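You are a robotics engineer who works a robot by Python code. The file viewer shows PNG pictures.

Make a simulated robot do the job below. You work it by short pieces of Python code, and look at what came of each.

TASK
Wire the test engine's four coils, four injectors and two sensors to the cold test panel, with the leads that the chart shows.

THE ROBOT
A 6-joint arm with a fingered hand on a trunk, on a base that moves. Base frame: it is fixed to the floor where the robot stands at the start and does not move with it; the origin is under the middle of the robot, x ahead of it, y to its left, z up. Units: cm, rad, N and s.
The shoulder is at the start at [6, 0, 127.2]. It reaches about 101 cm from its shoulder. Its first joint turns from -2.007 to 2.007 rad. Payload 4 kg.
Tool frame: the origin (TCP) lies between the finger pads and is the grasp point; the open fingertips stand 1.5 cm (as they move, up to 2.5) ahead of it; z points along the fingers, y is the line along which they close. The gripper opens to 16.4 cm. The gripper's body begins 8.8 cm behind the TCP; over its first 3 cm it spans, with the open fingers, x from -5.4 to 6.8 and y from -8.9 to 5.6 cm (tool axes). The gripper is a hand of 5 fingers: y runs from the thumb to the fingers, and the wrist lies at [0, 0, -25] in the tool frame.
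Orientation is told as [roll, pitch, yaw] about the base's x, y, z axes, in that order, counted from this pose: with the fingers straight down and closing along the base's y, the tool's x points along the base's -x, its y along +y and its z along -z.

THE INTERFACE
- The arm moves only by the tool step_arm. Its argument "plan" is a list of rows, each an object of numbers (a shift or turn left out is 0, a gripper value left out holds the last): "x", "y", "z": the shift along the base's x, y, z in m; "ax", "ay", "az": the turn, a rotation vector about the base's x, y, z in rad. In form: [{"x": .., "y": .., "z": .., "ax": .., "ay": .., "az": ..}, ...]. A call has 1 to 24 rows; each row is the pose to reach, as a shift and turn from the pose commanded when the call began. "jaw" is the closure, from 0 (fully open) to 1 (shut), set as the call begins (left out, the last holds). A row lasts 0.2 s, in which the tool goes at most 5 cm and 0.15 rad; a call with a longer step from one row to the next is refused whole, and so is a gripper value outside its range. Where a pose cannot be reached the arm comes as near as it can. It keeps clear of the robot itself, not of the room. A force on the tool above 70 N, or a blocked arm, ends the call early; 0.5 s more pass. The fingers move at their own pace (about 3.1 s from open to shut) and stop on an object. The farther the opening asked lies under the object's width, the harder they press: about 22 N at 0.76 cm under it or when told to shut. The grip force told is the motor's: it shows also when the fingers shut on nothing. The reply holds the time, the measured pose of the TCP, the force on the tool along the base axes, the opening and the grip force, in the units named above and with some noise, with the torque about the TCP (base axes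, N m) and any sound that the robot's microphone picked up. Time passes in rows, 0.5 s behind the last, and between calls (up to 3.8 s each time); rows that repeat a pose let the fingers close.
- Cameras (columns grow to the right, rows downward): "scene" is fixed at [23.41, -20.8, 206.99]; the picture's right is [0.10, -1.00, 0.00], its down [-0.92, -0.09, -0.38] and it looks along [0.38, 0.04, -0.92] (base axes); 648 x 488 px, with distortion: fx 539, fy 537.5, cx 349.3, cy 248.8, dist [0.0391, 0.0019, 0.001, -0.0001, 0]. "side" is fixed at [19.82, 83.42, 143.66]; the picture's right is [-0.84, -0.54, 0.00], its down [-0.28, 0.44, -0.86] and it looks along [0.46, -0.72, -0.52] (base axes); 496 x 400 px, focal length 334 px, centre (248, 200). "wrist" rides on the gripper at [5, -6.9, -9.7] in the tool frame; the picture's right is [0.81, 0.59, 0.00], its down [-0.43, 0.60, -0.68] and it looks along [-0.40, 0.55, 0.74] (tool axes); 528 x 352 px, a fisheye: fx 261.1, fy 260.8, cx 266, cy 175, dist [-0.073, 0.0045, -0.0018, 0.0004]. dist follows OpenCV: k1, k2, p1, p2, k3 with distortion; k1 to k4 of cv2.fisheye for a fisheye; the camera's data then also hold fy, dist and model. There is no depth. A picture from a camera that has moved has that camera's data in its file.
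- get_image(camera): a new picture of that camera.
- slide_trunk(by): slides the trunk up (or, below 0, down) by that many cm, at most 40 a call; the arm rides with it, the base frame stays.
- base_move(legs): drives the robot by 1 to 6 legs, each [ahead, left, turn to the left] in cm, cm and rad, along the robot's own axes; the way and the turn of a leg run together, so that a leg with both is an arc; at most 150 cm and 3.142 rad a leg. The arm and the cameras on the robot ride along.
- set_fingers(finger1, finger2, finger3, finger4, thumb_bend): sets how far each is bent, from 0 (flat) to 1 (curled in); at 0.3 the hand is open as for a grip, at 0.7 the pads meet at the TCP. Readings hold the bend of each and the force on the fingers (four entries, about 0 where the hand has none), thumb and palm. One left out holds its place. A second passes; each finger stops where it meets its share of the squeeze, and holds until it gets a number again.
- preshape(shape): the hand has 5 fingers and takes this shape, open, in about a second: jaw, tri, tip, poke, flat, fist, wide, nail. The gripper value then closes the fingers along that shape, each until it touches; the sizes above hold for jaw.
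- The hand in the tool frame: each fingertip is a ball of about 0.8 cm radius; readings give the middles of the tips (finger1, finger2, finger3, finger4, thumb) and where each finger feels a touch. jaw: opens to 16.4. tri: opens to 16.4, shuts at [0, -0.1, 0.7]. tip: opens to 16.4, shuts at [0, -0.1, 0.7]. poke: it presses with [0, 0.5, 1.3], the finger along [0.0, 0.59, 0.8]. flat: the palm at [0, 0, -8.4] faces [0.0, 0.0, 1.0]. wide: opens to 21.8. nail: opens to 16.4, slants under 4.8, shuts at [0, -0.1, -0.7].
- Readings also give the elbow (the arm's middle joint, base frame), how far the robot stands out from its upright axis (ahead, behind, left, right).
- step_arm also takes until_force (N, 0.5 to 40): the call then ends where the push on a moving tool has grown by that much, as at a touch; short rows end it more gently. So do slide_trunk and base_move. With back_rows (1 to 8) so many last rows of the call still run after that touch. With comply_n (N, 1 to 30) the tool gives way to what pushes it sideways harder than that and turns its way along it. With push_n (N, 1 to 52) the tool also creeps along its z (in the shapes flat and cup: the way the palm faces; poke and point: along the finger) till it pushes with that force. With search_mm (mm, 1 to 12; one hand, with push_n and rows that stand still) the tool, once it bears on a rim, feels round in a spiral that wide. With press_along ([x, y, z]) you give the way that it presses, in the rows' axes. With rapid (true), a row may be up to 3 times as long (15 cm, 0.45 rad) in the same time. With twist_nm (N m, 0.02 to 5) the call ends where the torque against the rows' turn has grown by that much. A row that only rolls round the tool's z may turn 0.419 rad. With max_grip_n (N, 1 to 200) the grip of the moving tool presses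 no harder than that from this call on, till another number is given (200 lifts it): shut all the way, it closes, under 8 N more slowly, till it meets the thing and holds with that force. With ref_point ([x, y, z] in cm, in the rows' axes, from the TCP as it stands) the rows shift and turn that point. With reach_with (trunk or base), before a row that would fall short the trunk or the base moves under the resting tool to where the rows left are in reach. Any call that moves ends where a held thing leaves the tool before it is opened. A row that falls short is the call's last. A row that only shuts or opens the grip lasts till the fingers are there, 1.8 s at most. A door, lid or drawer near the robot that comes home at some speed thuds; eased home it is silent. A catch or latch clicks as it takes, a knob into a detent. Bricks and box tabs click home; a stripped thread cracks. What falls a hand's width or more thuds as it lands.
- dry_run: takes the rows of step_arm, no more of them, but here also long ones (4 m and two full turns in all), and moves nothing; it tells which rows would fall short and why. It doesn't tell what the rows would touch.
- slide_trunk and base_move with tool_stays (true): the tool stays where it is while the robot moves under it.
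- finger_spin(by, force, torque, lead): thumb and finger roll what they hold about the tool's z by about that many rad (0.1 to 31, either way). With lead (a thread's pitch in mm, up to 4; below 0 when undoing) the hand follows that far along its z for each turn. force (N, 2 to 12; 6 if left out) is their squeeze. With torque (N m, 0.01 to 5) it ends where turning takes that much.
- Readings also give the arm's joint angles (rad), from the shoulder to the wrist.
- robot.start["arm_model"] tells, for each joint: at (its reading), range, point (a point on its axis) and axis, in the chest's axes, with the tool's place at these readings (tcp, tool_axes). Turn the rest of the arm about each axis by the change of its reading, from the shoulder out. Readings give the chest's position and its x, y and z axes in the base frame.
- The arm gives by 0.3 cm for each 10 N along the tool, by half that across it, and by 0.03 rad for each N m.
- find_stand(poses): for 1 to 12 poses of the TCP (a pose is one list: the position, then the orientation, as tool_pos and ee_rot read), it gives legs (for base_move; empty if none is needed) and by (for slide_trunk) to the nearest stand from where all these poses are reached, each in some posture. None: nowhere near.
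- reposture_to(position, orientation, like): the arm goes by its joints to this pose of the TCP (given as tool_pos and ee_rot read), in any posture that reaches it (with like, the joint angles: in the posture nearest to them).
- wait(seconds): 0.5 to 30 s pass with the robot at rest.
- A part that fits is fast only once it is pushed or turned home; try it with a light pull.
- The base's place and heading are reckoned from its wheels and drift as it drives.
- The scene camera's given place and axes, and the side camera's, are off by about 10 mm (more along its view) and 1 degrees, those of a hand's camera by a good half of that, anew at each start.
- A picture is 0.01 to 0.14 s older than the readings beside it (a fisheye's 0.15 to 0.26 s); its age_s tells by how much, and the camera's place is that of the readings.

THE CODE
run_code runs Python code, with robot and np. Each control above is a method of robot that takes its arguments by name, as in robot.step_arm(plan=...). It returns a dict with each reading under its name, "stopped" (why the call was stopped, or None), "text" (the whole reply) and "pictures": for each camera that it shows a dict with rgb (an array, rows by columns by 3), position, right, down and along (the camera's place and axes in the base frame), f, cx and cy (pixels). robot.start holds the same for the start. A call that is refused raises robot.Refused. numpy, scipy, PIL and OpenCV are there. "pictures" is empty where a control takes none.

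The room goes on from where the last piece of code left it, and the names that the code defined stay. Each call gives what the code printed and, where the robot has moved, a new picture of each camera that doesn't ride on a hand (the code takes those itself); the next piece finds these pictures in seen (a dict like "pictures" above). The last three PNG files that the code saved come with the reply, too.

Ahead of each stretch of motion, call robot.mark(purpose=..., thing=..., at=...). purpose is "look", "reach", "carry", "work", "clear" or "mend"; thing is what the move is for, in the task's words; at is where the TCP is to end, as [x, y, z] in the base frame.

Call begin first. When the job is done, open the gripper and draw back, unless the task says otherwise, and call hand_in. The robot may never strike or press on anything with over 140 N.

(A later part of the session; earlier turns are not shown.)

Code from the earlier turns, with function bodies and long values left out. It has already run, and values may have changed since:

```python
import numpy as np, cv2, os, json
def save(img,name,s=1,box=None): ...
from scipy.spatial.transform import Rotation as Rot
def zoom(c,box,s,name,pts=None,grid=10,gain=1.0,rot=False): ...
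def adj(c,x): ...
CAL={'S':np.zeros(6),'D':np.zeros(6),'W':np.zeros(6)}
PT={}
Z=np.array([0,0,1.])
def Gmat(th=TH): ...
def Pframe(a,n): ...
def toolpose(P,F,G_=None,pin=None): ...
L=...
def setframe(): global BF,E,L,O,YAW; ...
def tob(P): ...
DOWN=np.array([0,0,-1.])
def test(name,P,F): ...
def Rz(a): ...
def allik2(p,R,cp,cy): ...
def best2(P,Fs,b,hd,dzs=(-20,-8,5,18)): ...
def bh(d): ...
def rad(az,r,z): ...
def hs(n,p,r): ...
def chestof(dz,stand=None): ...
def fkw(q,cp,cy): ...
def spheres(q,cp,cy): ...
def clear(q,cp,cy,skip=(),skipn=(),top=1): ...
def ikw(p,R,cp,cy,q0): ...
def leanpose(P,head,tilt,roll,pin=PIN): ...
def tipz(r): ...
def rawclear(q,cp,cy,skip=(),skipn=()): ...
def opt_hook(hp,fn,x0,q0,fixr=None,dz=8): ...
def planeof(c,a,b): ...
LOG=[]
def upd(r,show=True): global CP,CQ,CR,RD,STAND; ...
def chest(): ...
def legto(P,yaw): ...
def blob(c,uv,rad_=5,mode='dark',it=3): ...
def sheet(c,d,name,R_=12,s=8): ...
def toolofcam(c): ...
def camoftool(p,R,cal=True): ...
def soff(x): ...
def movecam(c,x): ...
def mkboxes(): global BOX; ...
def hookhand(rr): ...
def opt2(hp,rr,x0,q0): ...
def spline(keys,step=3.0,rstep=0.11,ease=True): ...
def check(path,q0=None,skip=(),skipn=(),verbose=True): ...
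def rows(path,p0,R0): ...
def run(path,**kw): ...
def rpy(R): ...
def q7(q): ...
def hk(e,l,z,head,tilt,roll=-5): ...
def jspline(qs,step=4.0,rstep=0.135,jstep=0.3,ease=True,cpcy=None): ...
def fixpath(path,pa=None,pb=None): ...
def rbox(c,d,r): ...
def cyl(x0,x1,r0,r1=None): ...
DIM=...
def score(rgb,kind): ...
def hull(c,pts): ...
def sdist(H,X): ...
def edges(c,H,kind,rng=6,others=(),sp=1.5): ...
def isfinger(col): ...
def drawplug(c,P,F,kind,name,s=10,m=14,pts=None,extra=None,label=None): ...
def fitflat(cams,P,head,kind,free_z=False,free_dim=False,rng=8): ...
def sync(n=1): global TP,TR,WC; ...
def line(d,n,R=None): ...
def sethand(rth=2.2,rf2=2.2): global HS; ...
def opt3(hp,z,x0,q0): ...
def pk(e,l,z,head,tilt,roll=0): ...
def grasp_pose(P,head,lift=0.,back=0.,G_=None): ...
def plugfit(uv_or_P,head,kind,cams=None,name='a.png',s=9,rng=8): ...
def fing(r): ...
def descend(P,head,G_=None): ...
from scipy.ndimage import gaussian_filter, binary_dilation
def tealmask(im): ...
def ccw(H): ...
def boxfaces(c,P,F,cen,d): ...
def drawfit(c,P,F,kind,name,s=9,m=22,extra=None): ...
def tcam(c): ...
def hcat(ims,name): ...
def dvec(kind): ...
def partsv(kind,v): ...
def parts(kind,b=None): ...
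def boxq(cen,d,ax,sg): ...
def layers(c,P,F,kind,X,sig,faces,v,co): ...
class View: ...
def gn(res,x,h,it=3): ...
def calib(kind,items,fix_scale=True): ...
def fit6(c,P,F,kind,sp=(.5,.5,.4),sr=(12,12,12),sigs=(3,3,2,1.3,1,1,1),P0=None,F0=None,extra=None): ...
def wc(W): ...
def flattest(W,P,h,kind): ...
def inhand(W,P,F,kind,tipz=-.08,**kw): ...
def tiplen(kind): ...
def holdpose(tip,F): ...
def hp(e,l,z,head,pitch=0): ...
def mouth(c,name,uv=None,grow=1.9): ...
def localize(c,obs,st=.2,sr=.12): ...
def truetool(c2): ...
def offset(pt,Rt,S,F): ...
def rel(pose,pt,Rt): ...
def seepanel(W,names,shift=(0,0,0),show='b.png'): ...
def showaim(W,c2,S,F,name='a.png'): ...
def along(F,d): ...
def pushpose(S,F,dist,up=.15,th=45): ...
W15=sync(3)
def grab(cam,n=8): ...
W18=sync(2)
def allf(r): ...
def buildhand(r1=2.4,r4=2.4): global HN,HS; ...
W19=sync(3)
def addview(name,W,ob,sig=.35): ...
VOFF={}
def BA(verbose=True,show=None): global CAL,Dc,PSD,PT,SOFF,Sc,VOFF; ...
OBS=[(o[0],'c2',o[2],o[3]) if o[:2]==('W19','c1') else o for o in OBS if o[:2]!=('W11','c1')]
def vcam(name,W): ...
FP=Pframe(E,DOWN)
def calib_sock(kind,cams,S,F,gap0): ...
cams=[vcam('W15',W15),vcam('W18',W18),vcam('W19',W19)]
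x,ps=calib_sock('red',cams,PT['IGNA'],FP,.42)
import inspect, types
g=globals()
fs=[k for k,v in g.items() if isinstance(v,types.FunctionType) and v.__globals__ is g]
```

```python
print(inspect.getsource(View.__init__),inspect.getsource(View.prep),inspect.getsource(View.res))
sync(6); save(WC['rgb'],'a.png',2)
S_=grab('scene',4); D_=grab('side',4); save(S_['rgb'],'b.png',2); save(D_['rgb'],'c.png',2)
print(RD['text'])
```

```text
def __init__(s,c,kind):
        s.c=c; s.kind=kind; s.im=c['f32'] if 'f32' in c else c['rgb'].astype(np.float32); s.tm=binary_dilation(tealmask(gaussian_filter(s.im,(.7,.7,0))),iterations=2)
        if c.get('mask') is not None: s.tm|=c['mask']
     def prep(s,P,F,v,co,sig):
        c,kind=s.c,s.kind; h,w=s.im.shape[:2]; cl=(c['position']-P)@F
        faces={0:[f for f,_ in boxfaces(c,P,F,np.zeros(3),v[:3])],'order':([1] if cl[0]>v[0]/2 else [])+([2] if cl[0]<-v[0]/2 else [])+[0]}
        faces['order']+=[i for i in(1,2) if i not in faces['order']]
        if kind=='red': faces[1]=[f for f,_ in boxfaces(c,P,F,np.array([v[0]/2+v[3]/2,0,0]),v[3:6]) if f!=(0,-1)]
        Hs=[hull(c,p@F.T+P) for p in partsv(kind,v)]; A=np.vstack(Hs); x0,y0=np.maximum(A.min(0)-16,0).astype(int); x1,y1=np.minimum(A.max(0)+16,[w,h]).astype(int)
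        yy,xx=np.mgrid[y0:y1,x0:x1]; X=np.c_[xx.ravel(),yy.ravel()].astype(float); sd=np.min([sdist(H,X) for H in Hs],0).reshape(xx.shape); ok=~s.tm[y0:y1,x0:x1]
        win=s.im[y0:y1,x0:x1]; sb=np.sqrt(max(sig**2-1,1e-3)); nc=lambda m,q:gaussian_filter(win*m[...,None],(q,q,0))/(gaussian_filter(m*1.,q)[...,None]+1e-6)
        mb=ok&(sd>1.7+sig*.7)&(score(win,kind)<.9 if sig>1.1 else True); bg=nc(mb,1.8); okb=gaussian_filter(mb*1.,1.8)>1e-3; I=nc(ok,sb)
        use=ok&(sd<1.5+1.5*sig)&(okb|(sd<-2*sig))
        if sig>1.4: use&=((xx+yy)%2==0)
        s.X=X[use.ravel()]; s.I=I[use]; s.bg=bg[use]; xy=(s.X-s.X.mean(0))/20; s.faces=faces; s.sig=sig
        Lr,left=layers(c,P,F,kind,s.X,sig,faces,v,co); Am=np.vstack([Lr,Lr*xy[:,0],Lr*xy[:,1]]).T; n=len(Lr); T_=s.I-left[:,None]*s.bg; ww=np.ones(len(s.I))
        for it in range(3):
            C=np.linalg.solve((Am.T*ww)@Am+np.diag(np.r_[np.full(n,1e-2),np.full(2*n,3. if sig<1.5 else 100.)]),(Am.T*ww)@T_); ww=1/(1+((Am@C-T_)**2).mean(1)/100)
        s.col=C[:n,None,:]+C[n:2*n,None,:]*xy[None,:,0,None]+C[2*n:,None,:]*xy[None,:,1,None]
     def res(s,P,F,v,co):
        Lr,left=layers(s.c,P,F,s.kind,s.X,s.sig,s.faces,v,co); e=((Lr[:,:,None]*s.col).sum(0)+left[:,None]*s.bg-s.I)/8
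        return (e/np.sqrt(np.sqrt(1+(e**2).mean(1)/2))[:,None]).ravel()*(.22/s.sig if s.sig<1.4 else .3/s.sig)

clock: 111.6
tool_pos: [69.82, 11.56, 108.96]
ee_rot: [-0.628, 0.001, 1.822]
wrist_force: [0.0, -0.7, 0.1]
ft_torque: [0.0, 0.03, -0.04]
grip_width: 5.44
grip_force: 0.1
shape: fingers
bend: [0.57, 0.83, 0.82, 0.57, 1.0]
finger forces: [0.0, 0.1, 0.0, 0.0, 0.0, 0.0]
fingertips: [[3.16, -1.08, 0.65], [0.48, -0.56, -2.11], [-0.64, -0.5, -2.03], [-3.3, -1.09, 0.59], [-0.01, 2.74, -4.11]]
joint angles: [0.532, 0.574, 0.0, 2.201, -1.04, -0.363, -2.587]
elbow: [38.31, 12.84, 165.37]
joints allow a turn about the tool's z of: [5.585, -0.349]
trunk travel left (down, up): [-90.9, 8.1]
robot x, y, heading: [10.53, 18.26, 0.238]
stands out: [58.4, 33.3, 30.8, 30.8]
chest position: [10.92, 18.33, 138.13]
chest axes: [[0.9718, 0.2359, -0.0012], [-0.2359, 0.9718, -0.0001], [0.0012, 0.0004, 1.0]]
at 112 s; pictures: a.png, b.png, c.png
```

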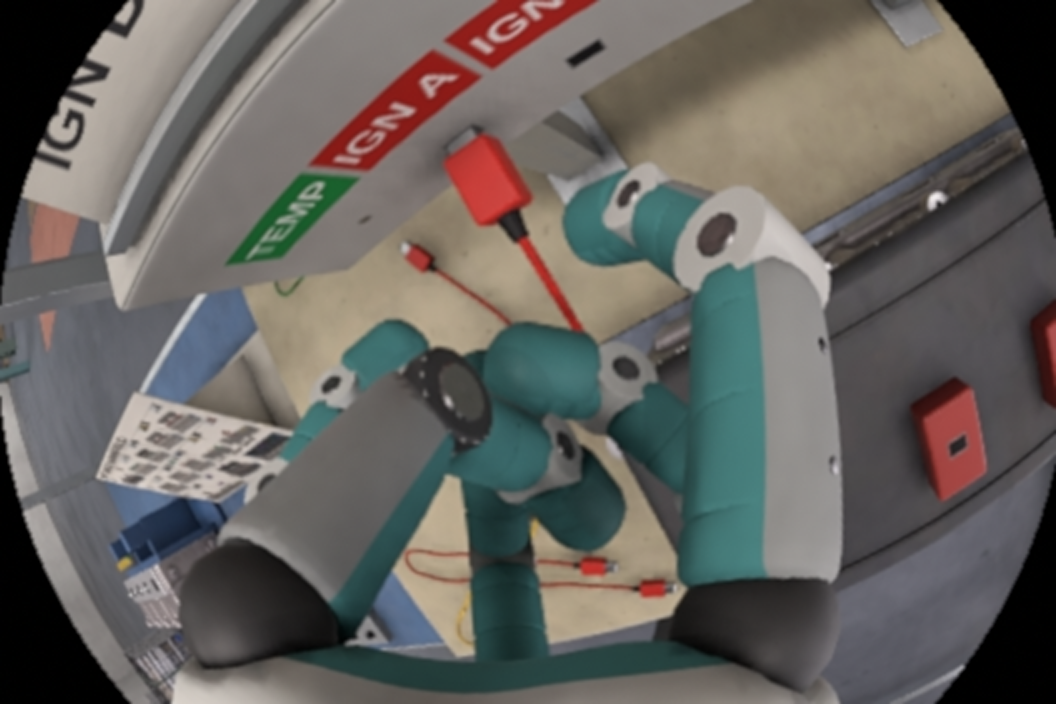

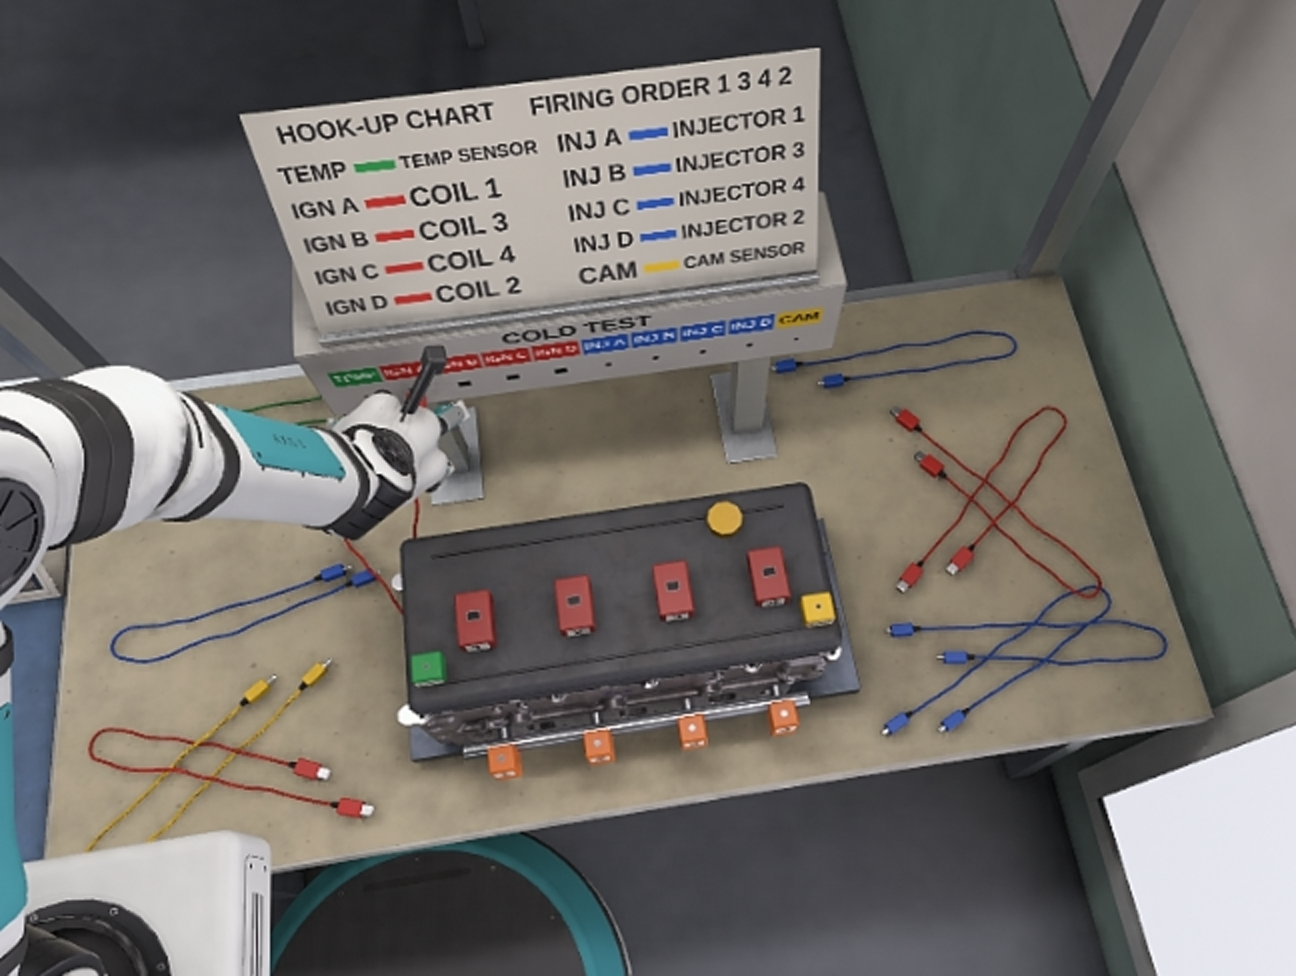

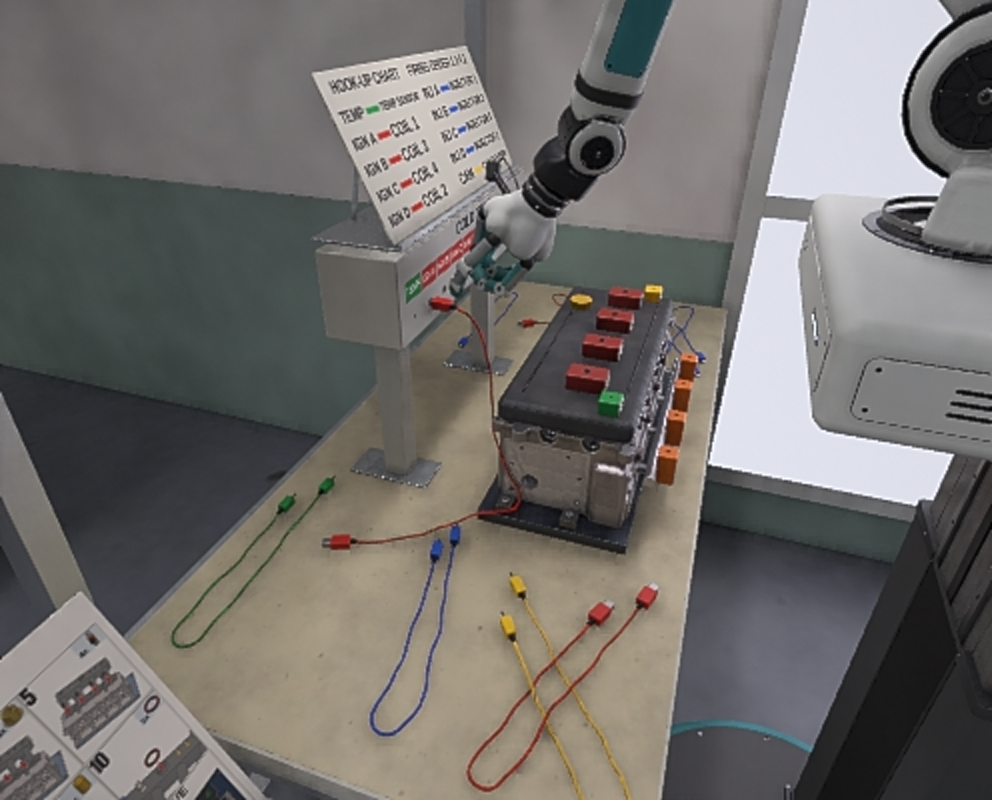

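```python
for r in LOG[-22:]:
    F_=np.array(r.get('mean force',r['wrist_force']))
    print('%.1f'%r['clock'],tob(np.array(r['tool_pos'])).round(2),'F',(F_@BF.T).round(1),'bend',r['bend'],r['finger forces'],'tips',r['fingertips'][1],r['fingertips'][4],r['stopped'])
print(LOG[-8]['text'])
```

```text
79.5 [ 2.6  35.28 75.45] F [ 2.  -0.   4.2] bend [1.0, 0.64, 0.83, 0.87, 0.7] [0.0, 15.1, 0.1, 0.0, 12.7, 0.0] tips [0.91, 1.61, 0.8] [0.01, -1.2, 0.67] None
80.6 [ 2.32 35.3  79.07] F [-1.7  0.1 -0.3] bend [1.0, 0.64, 0.83, 0.87, 0.7] [0.0, 11.0, 0.0, 0.0, 11.1, 0.0] tips [0.72, 1.79, 0.87] [0.08, -1.05, 0.63] None
85.3 [ -5.09  18.93 105.52] F [-0.6 -0.3  0.3] bend [1.0, 0.64, 0.83, 0.87, 0.7] [0.0, 10.1, 0.1, 0.1, 10.1, 0.0] tips [0.68, 1.84, 0.84] [0.08, -1.05, 0.63] None
86.5 [ -3.58  18.84 105.62] F [ 0.1 -0.3  0. ] bend [1.0, 0.64, 0.83, 0.87, 0.7] [0.0, 9.6, 0.0, 0.0, 9.7, 0.1] tips [0.68, 1.84, 0.84] [0.05, -1.03, 0.56] None
89.2 [ -2.72  18.88 105.51] F [-0.2  0.3 -0.4] bend [1.0, 0.64, 0.83, 0.87, 0.7] [0.0, 10.5, 0.1, 0.0, 10.7, 0.0] tips [0.56, 1.93, 0.84] [0.05, -1.03, 0.56] stopped in row 10: the force on the tool changed by as much as was asked; the commanded pose now lies on the row's line, as far along as the tool got
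92.2 [ -1.4   18.79 105.46] F [-10.5   1.8  -0.9] bend [1.0, 0.65, 0.83, 0.87, 0.7] [0.0, 11.0, 0.0, 0.0, 11.9, 0.1] tips [0.2, 2.01, 0.68] [0.01, -0.81, 0.47] None
93.1 [ -1.32  19.   105.63] F [-8.4  4.6  0.1] bend [1.0, 0.63, 0.83, 0.87, 0.72] [0.0, 12.7, 0.0, 0.1, 18.1, 0.0] tips [0.31, 2.11, 0.86] [0.05, -0.55, 0.42] None
93.7 [ -1.49  18.93 105.61] F [ 0.9  3.4 -1. ] bend [1.0, 0.62, 0.83, 0.87, 0.71] [0.1, 11.3, 0.0, 0.0, 15.0, 0.0] tips [0.5, 2.22, 0.89] [0.05, -0.55, 0.42] None
95.0 [ -1.85  18.6  105.57] F [-1.5  0.4 -0. ] bend [1.0, 0.59, 0.83, 0.87, 0.34] [0.0, 0.0, 0.0, 0.0, 5.3, 0.1] tips [1.77, 2.55, 0.75] [0.03, -3.0, 0.53] None
96.9 [ -4.65  18.1  105.15] F [ 0.5 -0.9  0.1] bend [1.0, 0.59, 0.83, 0.87, 0.37] [0.1, 0.0, 0.0, 0.1, 0.1, 0.1] tips [1.71, 2.55, 0.58] [0.04, -2.79, -0.38] None
97.9 [ -4.64  18.09 105.16] F [ 0.1 -0.1 -0.1] bend [1.0, 0.59, 0.83, 0.87, 0.38] [0.0, 0.0, 0.1, 0.0, 0.1, 0.0] tips [1.71, 2.55, 0.58] [0.02, -3.59, -0.73] None
98.6 [ -4.74  17.7  105.41] F [ 0.2 -0.8 -0.6] bend [1.0, 0.59, 0.83, 0.87, 0.39] [0.0, 0.1, 0.0, 0.0, 0.0, 0.1] tips [1.71, 2.55, 0.58] [-0.05, -3.38, -1.05] None
99.9 [ -4.74  17.72 105.4 ] F [-0.4 -0.   0. ] bend [1.0, 0.68, 0.83, 0.87, 0.7] [0.0, 0.0, 0.0, 0.0, 1.7, 0.0] tips [0.7, 0.93, 0.75] [0.0, -0.88, 0.02] None
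100.8 [ -5.01  17.66 105.2 ] F [-2.9 -1.3  2.4] bend [1.0, 0.68, 0.82, 0.87, 0.71] [0.0, 0.1, 0.0, 0.1, 3.8, 0.1] tips [0.69, 1.01, 0.79] [-0.01, -0.12, -0.01] stopped in row 2: the held thing left the tool; the commanded pose is now the measured one
102.1 [ -4.94  17.74 105.33] F [-1.6 -0.9  0.9] bend [1.0, 0.62, 0.82, 0.87, 0.36] [0.1, 0.0, 0.0, 0.1, 0.1, 0.0] tips [1.43, 2.0, 0.68] [-0.04, -2.89, 0.12] None
102.8 [ -4.51  18.08 105.11] F [ 0.1  0.5 -0.6] bend [1.0, 0.62, 0.82, 0.87, 0.59] [0.0, 0.0, 0.1, 0.1, 0.1, 0.0] tips [1.43, 2.0, 0.68] [0.02, -2.64, -0.29] None
104.1 [ -6.77  18.16 109.11] F [-0.2  0.5 -0.1] bend [1.0, 0.62, 0.82, 0.87, 0.58] [0.0, 0.1, 0.1, 0.0, 0.0, 0.0] tips [1.43, 2.0, 0.68] [0.0, -2.41, -0.38] None
105.4 [ -6.79  18.13 109.1 ] F [ 0.1 -0.   0.1] bend [0.82, 0.52, 0.59, 0.66, 0.52] [0.0, 0.1, 0.0, 0.0, 0.0, 0.1] tips [2.55, 3.6, 0.65] [0.02, -3.86, 0.45] None
106.7 [ -6.79  18.13 109.1 ] F [-0.3  0.1  0.1] bend [0.58, 0.52, 0.52, 0.57, 0.83] [0.0, 0.0, 0.0, 0.0, 0.1, 0.0] tips [2.55, 3.6, 0.65] [-0.01, 1.01, -1.42] None
108.6 [ -6.95  18.07 109.1 ] F [-0.1  0.1 -0.2] bend [0.57, 0.52, 0.52, 0.57, 1.0] [0.1, 0.1, 0.0, 0.0, 0.0, 0.0] tips [2.55, 3.6, 0.65] [0.04, 2.79, -3.97] None
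109.9 [ -6.95  18.05 109.09] F [-0.  -0.1  0.2] bend [0.57, 0.73, 0.73, 0.57, 0.99] [0.1, 0.0, 0.0, 0.1, 0.1, 0.0] tips [0.62, 0.86, -0.52] [0.04, 2.79, -3.97] None
111.6 [ -6.98  18.15 108.96] F [-0.2 -0.7  0.1] bend [0.57, 0.83, 0.82, 0.57, 1.0] [0.0, 0.1, 0.0, 0.0, 0.0, 0.0] tips [0.48, -0.56, -2.11] [-0.01, 2.74, -4.11] None
clock: 102.1
tool_pos: [71.9, 11.65, 105.33]
ee_rot: [-0.298, 0.738, 2.948]
wrist_force: [0.2, 0.8, 0.0]
mean force: [-1.34, -1.28, 0.89]
ft_torque: [-0.04, 0.02, 0.0]
grip_width: 5.17
grip_force: 0.2
shape: fingers
bend: [1.0, 0.62, 0.82, 0.87, 0.36]
finger forces: [0.1, 0.0, 0.0, 0.1, 0.1, 0.0]
fingertips: [[-2.15, 0.77, -4.89], [1.43, 2.0, 0.68], [0.29, 0.25, -2.18], [1.17, -0.36, -2.51], [-0.04, -2.89, 0.12]]
joint angles: [0.546, 0.744, 0.0, 2.161, -0.712, -0.595, 2.101]
elbow: [42.1, 11.75, 161.59]
trunk travel left (down, up): [-90.9, 8.1]
robot x, y, heading: [10.53, 18.27, 0.24]
stands out: [60.4, 33.3, 30.8, 30.8]
chest position: [10.94, 18.31, 138.13]
chest axes: [[0.9717, 0.236, -0.0013], [-0.236, 0.9717, 0.0001], [0.0013, 0.0002, 1.0]]
at 112 s; pictures: none, as the robot has not moved
```

```python
FI=[0,3]
def tips(r=None): return np.array((r or RD)['fingertips'])[FI]
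def fing(r):
    t=tips(r); F_=np.array(r.get('mean force',r['wrist_force']))
    print('   bend',r['bend'][0],r['bend'][3],'f1',t[0],'f4',t[1],'forces',r['finger forces'],'F bench',(F_@BF.T).round(1))
def bendof(x): return float(0.7-(x/np.cos(np.radians(18))-0.82)/20.8)   # lateral place of the ball centres -> bend
def pinch(b,show=True):
    r=upd(robot.set_fingers(finger1=float(b),finger4=float(b)),show); fing(r); return r
KIND='red'
(c2,ob)=seepanel(WC,['IGNB','IGNC','TEMP']); pt,Rt=truetool(c2)
S=PT['IGNA']; P0=S-E*(0.45+DIM['red']['b'][0]/2)
P1,F1,inf=fit6(c2,P0,FP,'red',sp=(.2,.15,.15),sr=(2,3,3)); print((P1-S)@FP,inf)
drawfit(c2,P1,F1,'red','a.png',9,22)
print('true tool',tob(pt),'read',tob(TP))
for xl in (1.1,1.5): print(bendof(xl))
buildhand(1.2,1.2)
for th in (35,40):
  for d in (4.3,2.2):
    p,R=toolpose(S-E*d+Z*.15,FP,Gmat(np.radians(th)),np.array([0,-.36,.65])); cp,cy=chest(); q,e=ikw(p,R,cp,cy,CQ); print(th,d,q,e,clear(q,cp,cy,top=3))
```

```text
view shift (bench) [ 0.02 -0.08 -0.  ] rot [-0.02  0.07 -0.17] sd [0.06 0.11 0.12] res {'IGNB': [0.2, 0.7], 'TEMP': [-0.5, -1.4]}
[-1.9  -0.05  0.02] {'x': [-0.05, -0.05, 0.02, -0.4, 1.68, 0.37, -0.05, 0.21], 'sd': [0.02, 0.02, 0.05, 0.9, 0.78, 0.33], 'cost': 28}
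true tool [ -6.99  18.09 109.  ] read [ -7.02  18.15 109.  ]
0.6838169016027839
0.6635964742135865
35 4.3 [ 0.51  0.7   2.11 -0.95 -0.35 -2.65] 5.602351796125947e-05 [(3.5, 'panel', 'f4tip'), (4.4, 'ch1', 'cam'), (7.4, 'ch2', 'cam')]
35 2.2 [ 0.48  0.72  2.05 -1.   -0.32 -2.57] 3.2290830805889635e-07 [(1.4, 'panel', 'f4tip'), (2.3, 'ch1', 'cam'), (5.4, 'ch2', 'cam')]
40 4.3 [ 0.53  0.72  2.14 -0.8  -0.47 -2.82] 2.5939540689042436e-06 [(3.5, 'panel', 'f4tip'), (5.6, 'ch1', 'cam'), (8.3, 'postL', 'f4tip')]
40 2.2 [ 0.5   0.74  2.08 -0.82 -0.44 -2.77] 5.484253684073793e-07 [(1.4, 'panel', 'f4tip'), (3.5, 'ch1', 'cam'), (6.3, 'postL', 'f4tip')]
at 112 s; pictures: b.png, a.png
```

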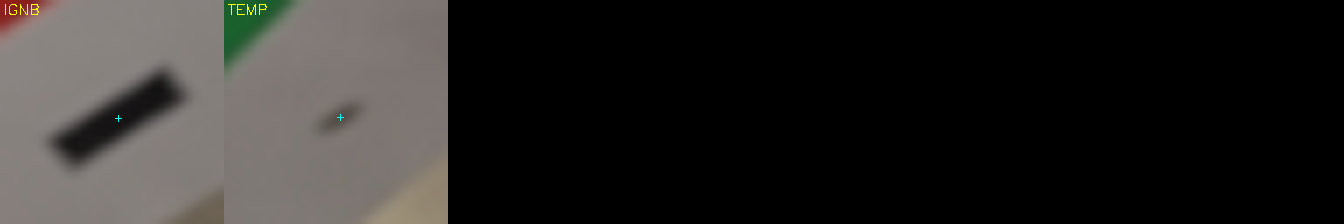

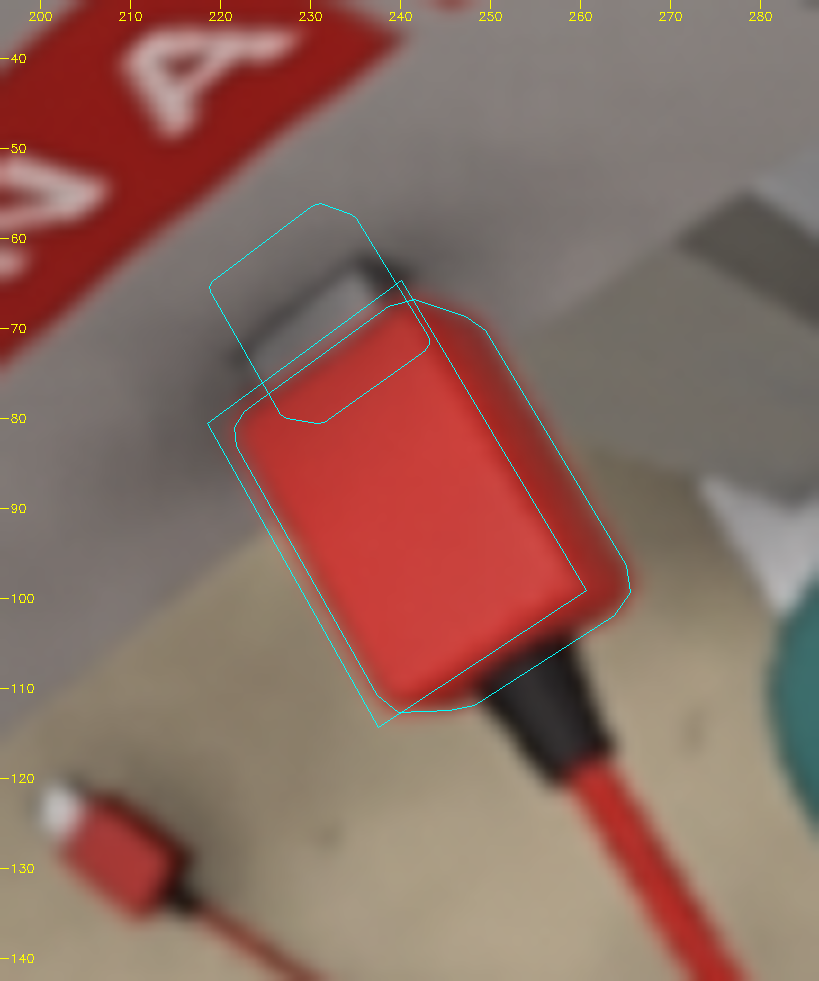

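```python
PINR=np.array([0,-.36,.65])
goal=rel(toolpose(S-E*4.35+Z*.1-L*0.03*0,FP,Gmat(np.radians(35)),PINR),pt,Rt)
mid=(goal[0]+Z*1.3-E*.3,goal[1])
path=spline([(TP,TR),mid,goal],1.3,.08); check(path)
robot.mark(purpose='reach',thing='red lead plug in IGN A',at=goal[0].round(1).tolist())
r=run(path); r=pinch(.684); sync(4)
(c2,ob)=seepanel(WC,['IGNB','IGNC','TEMP'],show=None); pt,Rt=truetool(c2)
print('tips from socket',(tips()@Rt.T+pt-S)@FP)
save(WC['rgb'],'a.png',2)
```

```text
rows 5 margin 0.35 dq 0.04 q end [ 0.51  0.7   2.11 -0.95 -0.35 -2.66] min clear [(3.6, 'panel', 'f1tip', 3), (3.6, 'panel', 'f1tip', 4)] end (3.6, 'panel', 'f1tip', 4)
t=112.9 tcp [ 71.71  11.82 105.35] F [0.6, 0.0, -0.1] q [ 0.5   0.69  2.11 -0.94 -0.35 -2.65] stop: None ["joints allow a turn about the tool's z of: [5.585, -0.349]"]
   err [ 0.08 -0.2   0.01] [-0.01  0.1  -0.23] bench [ -5.02  17.87 105.45]
t=114.2 tcp [ 71.71  11.84 105.39] F [0.0, 0.1, 0.04] q [ 0.5   0.69  2.11 -0.94 -0.35 -2.65] stop: None 
   bend 0.65 0.65 f1 [ 1.7  -0.49  0.74] f4 [-1.59 -0.51  0.81] forces [0.1, 0.1, 0.0, 0.0, 0.0, 0.1] F bench [0.  0.1 0. ]
view shift (bench) [ 0.14  0.12 -0.11] rot [-0.   -0.02  0.04] sd [0.03 0.04 0.05] res {'IGNB': [-0.1, -0.1], 'TEMP': [0.1, 0.1]}
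tips from socket [[-4.06  1.72 -0.04]
 [-4.   -1.57  0.01]]
at 114 s; pictures: scene, side, a.png
```

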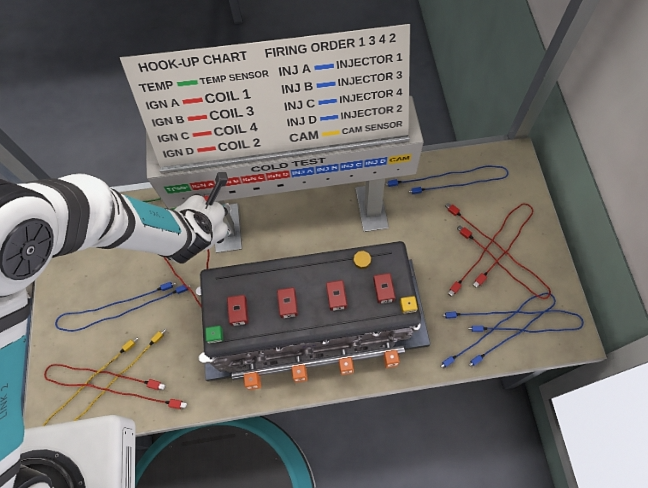

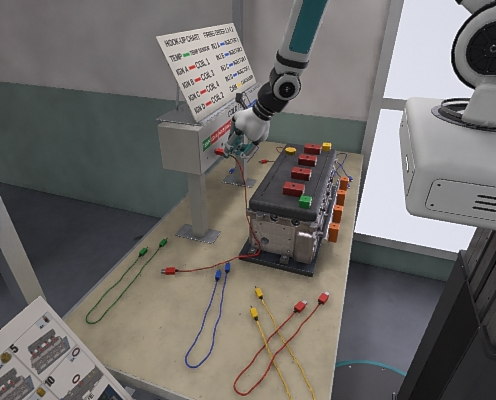

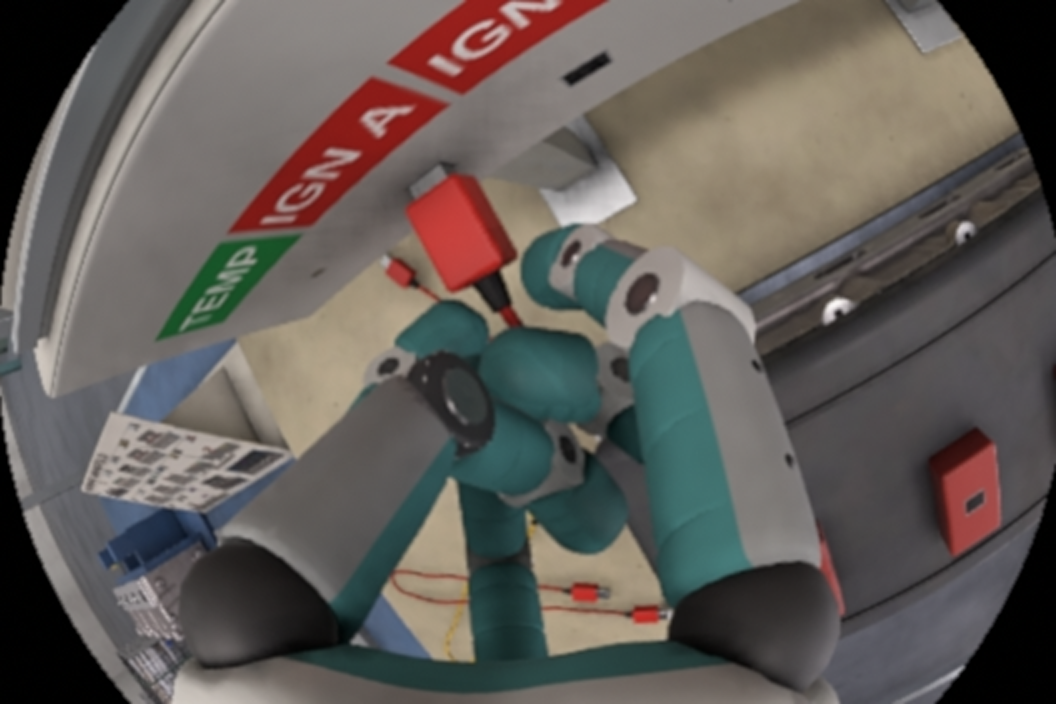

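```python
robot.mark(purpose='work',thing='red lead plug in IGN A: press home',at=(TP+E*1.5).round(1).tolist())
r=upd(robot.wait(seconds=.5)); fing(r)
def press(n,d,rows_=5,**kw):
    r=upd(robot.step_arm(plan=[dict(x=0.)]*rows_,push_n=float(n),press_along=[float(v) for v in d],**kw)); fing(r); sync(4); return r
def gapnow(name,nb,show='a.png'):
    global pt,Rt,c2
    (c2,ob)=seepanel(WC,nb,show=None); pt,Rt=truetool(c2); S=PT[name]
    P1,F1,inf=fit6(c2,S-E*(0.25+DIM[KIND]['b'][0]/2),FP,KIND,sp=(.4,.15,.15),sr=(2,3,3)); o=(P1-S)@FP
    print('gap %.2f'%(-o[0]-DIM[KIND]['b'][0]/2),o,inf,'\n tips from socket',((tips()@Rt.T+pt-S)@FP).round(2).tolist())
    drawfit(c2,P1,F1,KIND,show,9,30)
r=press(11,E); gapnow('IGNA',['IGNB','IGNC','TEMP'])
```

```text
t=114.8 tcp [ 71.71  11.85 105.39] F [-0.5, 0.33, -0.05] q [ 0.5   0.69  2.11 -0.94 -0.35 -2.65] stop: None 
   bend 0.68 0.68 f1 [ 1.16 -0.38  0.71] f4 [-1.27 -0.41  0.62] forces [0.0, 0.0, 0.0, 0.1, 0.0, 0.0] F bench [-0.4  0.4 -0. ]
t=116.3 tcp [ 72.39  11.93 105.32] F [-5.57, -0.75, 0.6] q [ 0.49  0.7   2.08 -0.98 -0.33 -2.61] stop: None ['touch: [[0.77, -0.76, 1.03], -, -, [-0.9, -0.51, 1.47], -]', "joints allow a turn about the tool's z of: [5.585, -0.349]"]
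   bend 0.68 0.68 f1 [ 1.11 -0.37  0.67] f4 [-1.25 -0.19  0.59] forces [4.9, 0.0, 0.1, 7.8, 0.0, 0.0] F bench [-5.6  0.6  0.6]
view shift (bench) [ 0.12  0.17 -0.05] rot [ 0.   -0.01  0.03] sd [0.03 0.04 0.05] res {'IGNB': [-0.1, -0.0], 'TEMP': [0.1, 0.0]}
gap 0.47 [-1.87 -0.04  0.  ] {'x': [-0.22, -0.04, 0.0, -0.01, -1.8, -0.53, -0.4, -0.17], 'sd': [0.02, 0.02, 0.05, 0.85, 0.81, 0.39], 'cost': 34} 
 tips from socket [[-3.55, 1.1, -0.11], [-3.74, -1.26, -0.07]]
at 116 s; pictures: scene, side, a.png
```

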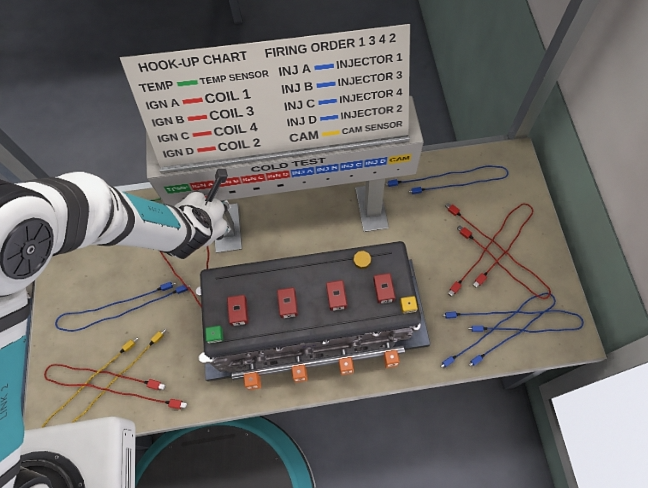

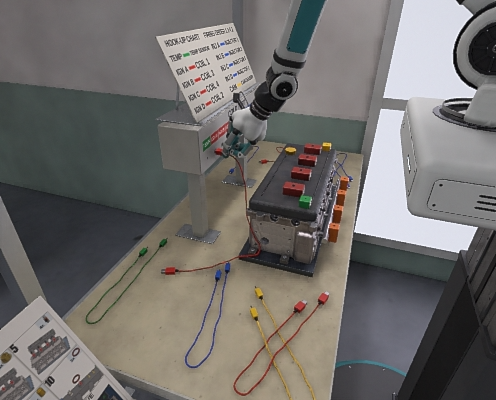

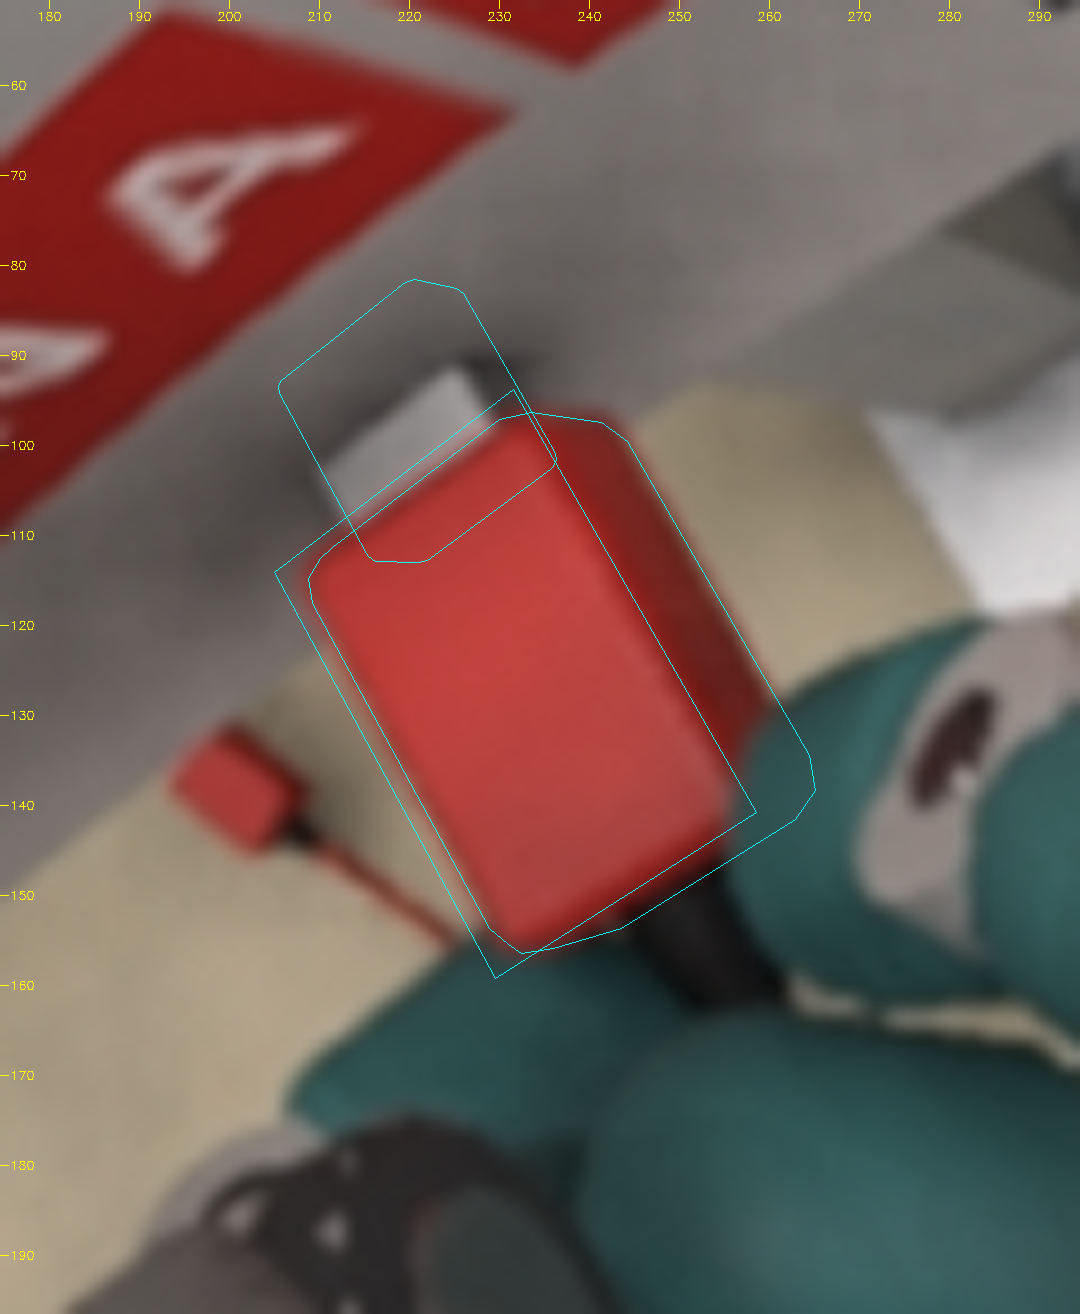

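```python
print(np.array(RD['wrist_force'])@BF.T)
r=press(16,E,8); print(np.array(RD['wrist_force'])@BF.T); gapnow('IGNA',['IGNB','IGNC','TEMP'])
```

```text
[-12.22   0.13   1.  ]
t=118.4 tcp [ 72.91  12.19 105.36] F [-13.2, -3.18, 1.56] q [ 0.49  0.71  2.07 -0.99 -0.32 -2.59] stop: None ['touch: [[0.91, -0.37, 0.81], -, -, [-0.92, -0.2, 1.27], -]', "joints allow a turn about the tool's z of: [5.585, -0.349]"]
   bend 0.69 0.7 f1 [1.16 0.05 0.64] f4 [-1.08  0.25  0.54] forces [6.0, 0.0, 0.0, 8.7, 0.0, 0.0] F bench [-13.6   0.1   1.6]
[-14.65   0.32   1.1 ]
view shift (bench) [0.21 0.15 0.08] rot [-0.01  0.01  0.01] sd [0.05 0.1  0.18] res {'IGNB': [-0.0, -0.0]}
gap 0.42 [-1.81 -0.06  0.13] {'x': [-0.17, -0.06, 0.13, -0.31, -0.39, 0.3, -0.31, -0.17], 'sd': [0.02, 0.02, 0.05, 0.88, 0.92, 0.41], 'cost': 45} 
 tips from socket [[-3.49, 1.09, 0.14], [-3.71, -1.15, 0.17]]
at 118 s; pictures: scene, side, a.png
```

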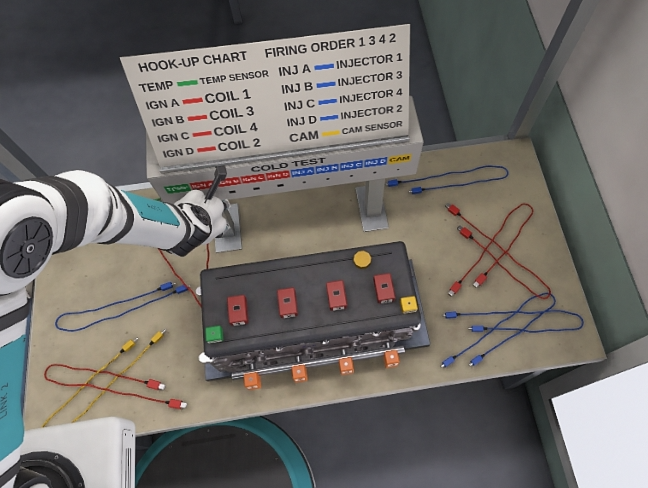

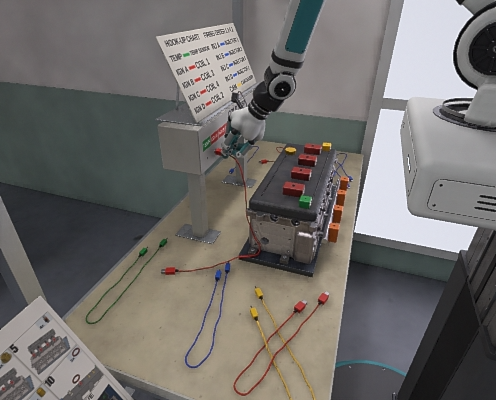

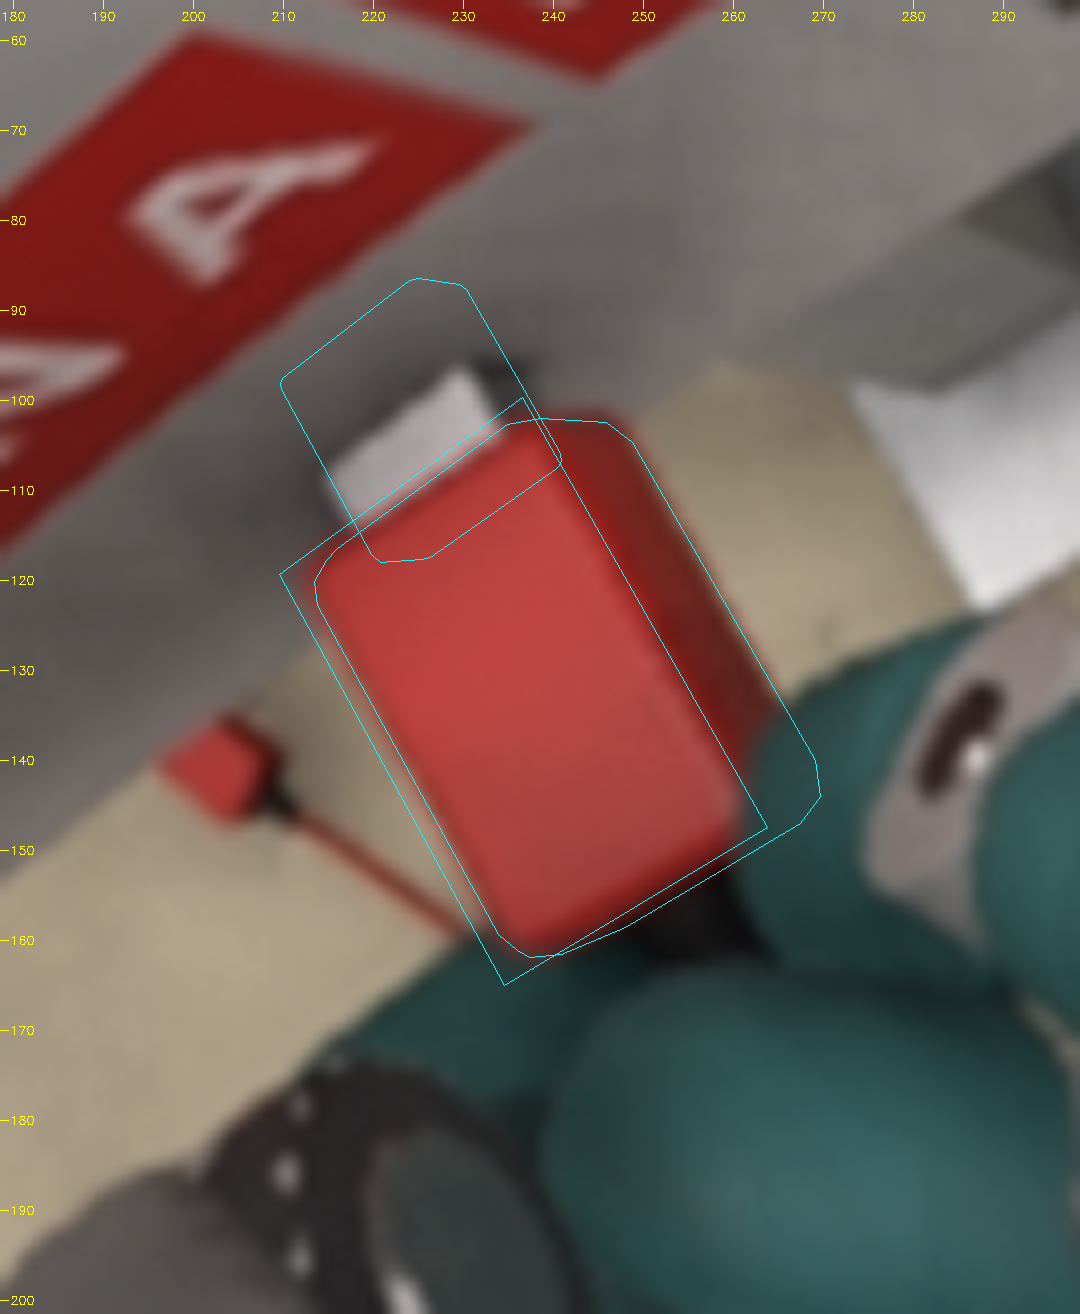

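```python
r=press(25,E,9); print(np.array(RD['wrist_force'])@BF.T); print(r['text'][-400:]); gapnow('IGNA',['IGNB','IGNC','TEMP'])
```

```text
t=120.7 tcp [ 74.44  12.5  105.55] F [-14.15, -4.84, 3.76] q [ 0.47  0.73  2.02 -1.07 -0.3  -2.5 ] stop: None ['touch: [[0.65, -0.86, 0.89], -, -, [-1.48, 1.12, 0.32], -]', "joints allow a turn about the tool's z of: [5.585, -0.524]"]
   bend 0.65 0.7 f1 [ 1.28 -0.89  0.73] f4 [-1.63  1.64  0.16] forces [2.7, 0.0, 0.0, 14.3, 0.1, 0.0] F bench [-14.9  -1.3   3.8]
[-13.07  -2.03   3.  ]
t angles: [0.471, 0.726, 0.0, 2.018, -1.066, -0.298, -2.499]
elbow: [41.93, 13.72, 161.75]
joints allow a turn about the tool's z of: [5.585, -0.524]
trunk travel left (down, up): [-90.9, 8.1]
robot x, y, heading: [10.52, 18.26, 0.238]
stands out: [63.1, 33.3, 30.8, 30.8]
chest position: [10.7, 18.1, 138.16]
chest axes: [[0.9718, 0.2358, 0.0007], [-0.2358, 0.9718, 0.0003], [-0.0006, -0.0005, 1.0]]
Traceback (most recent call last):
  File "code53", line 18, in seepanel
    return localize(c,ob),ob
           ~~~~~~~~^^^^^^
  File "code52", line 19, in localize
    s=least_squares(res,np.zeros(6),loss='soft_l1'); c2=adj(c,s.x); sd=np.sqrt(np.diag(np.linalg.inv(s.jac.T@s.jac)))
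  File "code52", line 18, in res
    def res(x): return np.r_[((proj(adj(c,x),[PT[k] for k in obs])-np.array(list(obs.values())))/.35).ravel(),x[:3]/st,x[3:]/np.radians(sr)]
                               ~~~~^^^^^^^^^^^^^^^^^^^^^^^^^^^^^^^
  File "code3", line 9, in proj
    P=np.atleast_2d(np.array(P,float)); X=(P-c['position'])@camR(c).T
                                           ~^~~~~~~~~~~~~~
ValueError: operands could not be broadcast together with shapes (1,0) (3,)
at 121 s; pictures: scene, side
```

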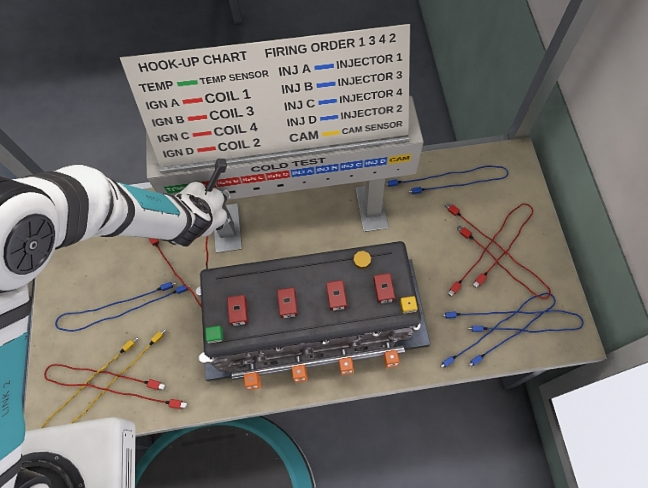

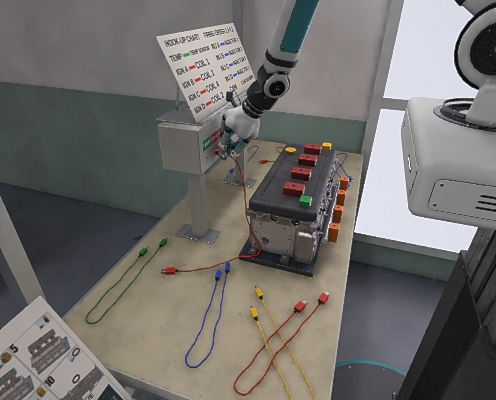

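```python
save(WC['rgb'],'a.png',2); zoom(WC,(170,50,330,210),6,'b.png')
D_=grab('side',6); zoom(D_,(190,110,270,180),12,'c.png')
print(tob(TP))
```

```text
[ -2.09  17.88 105.52]
at 121 s; pictures: a.png, b.png, c.png
```

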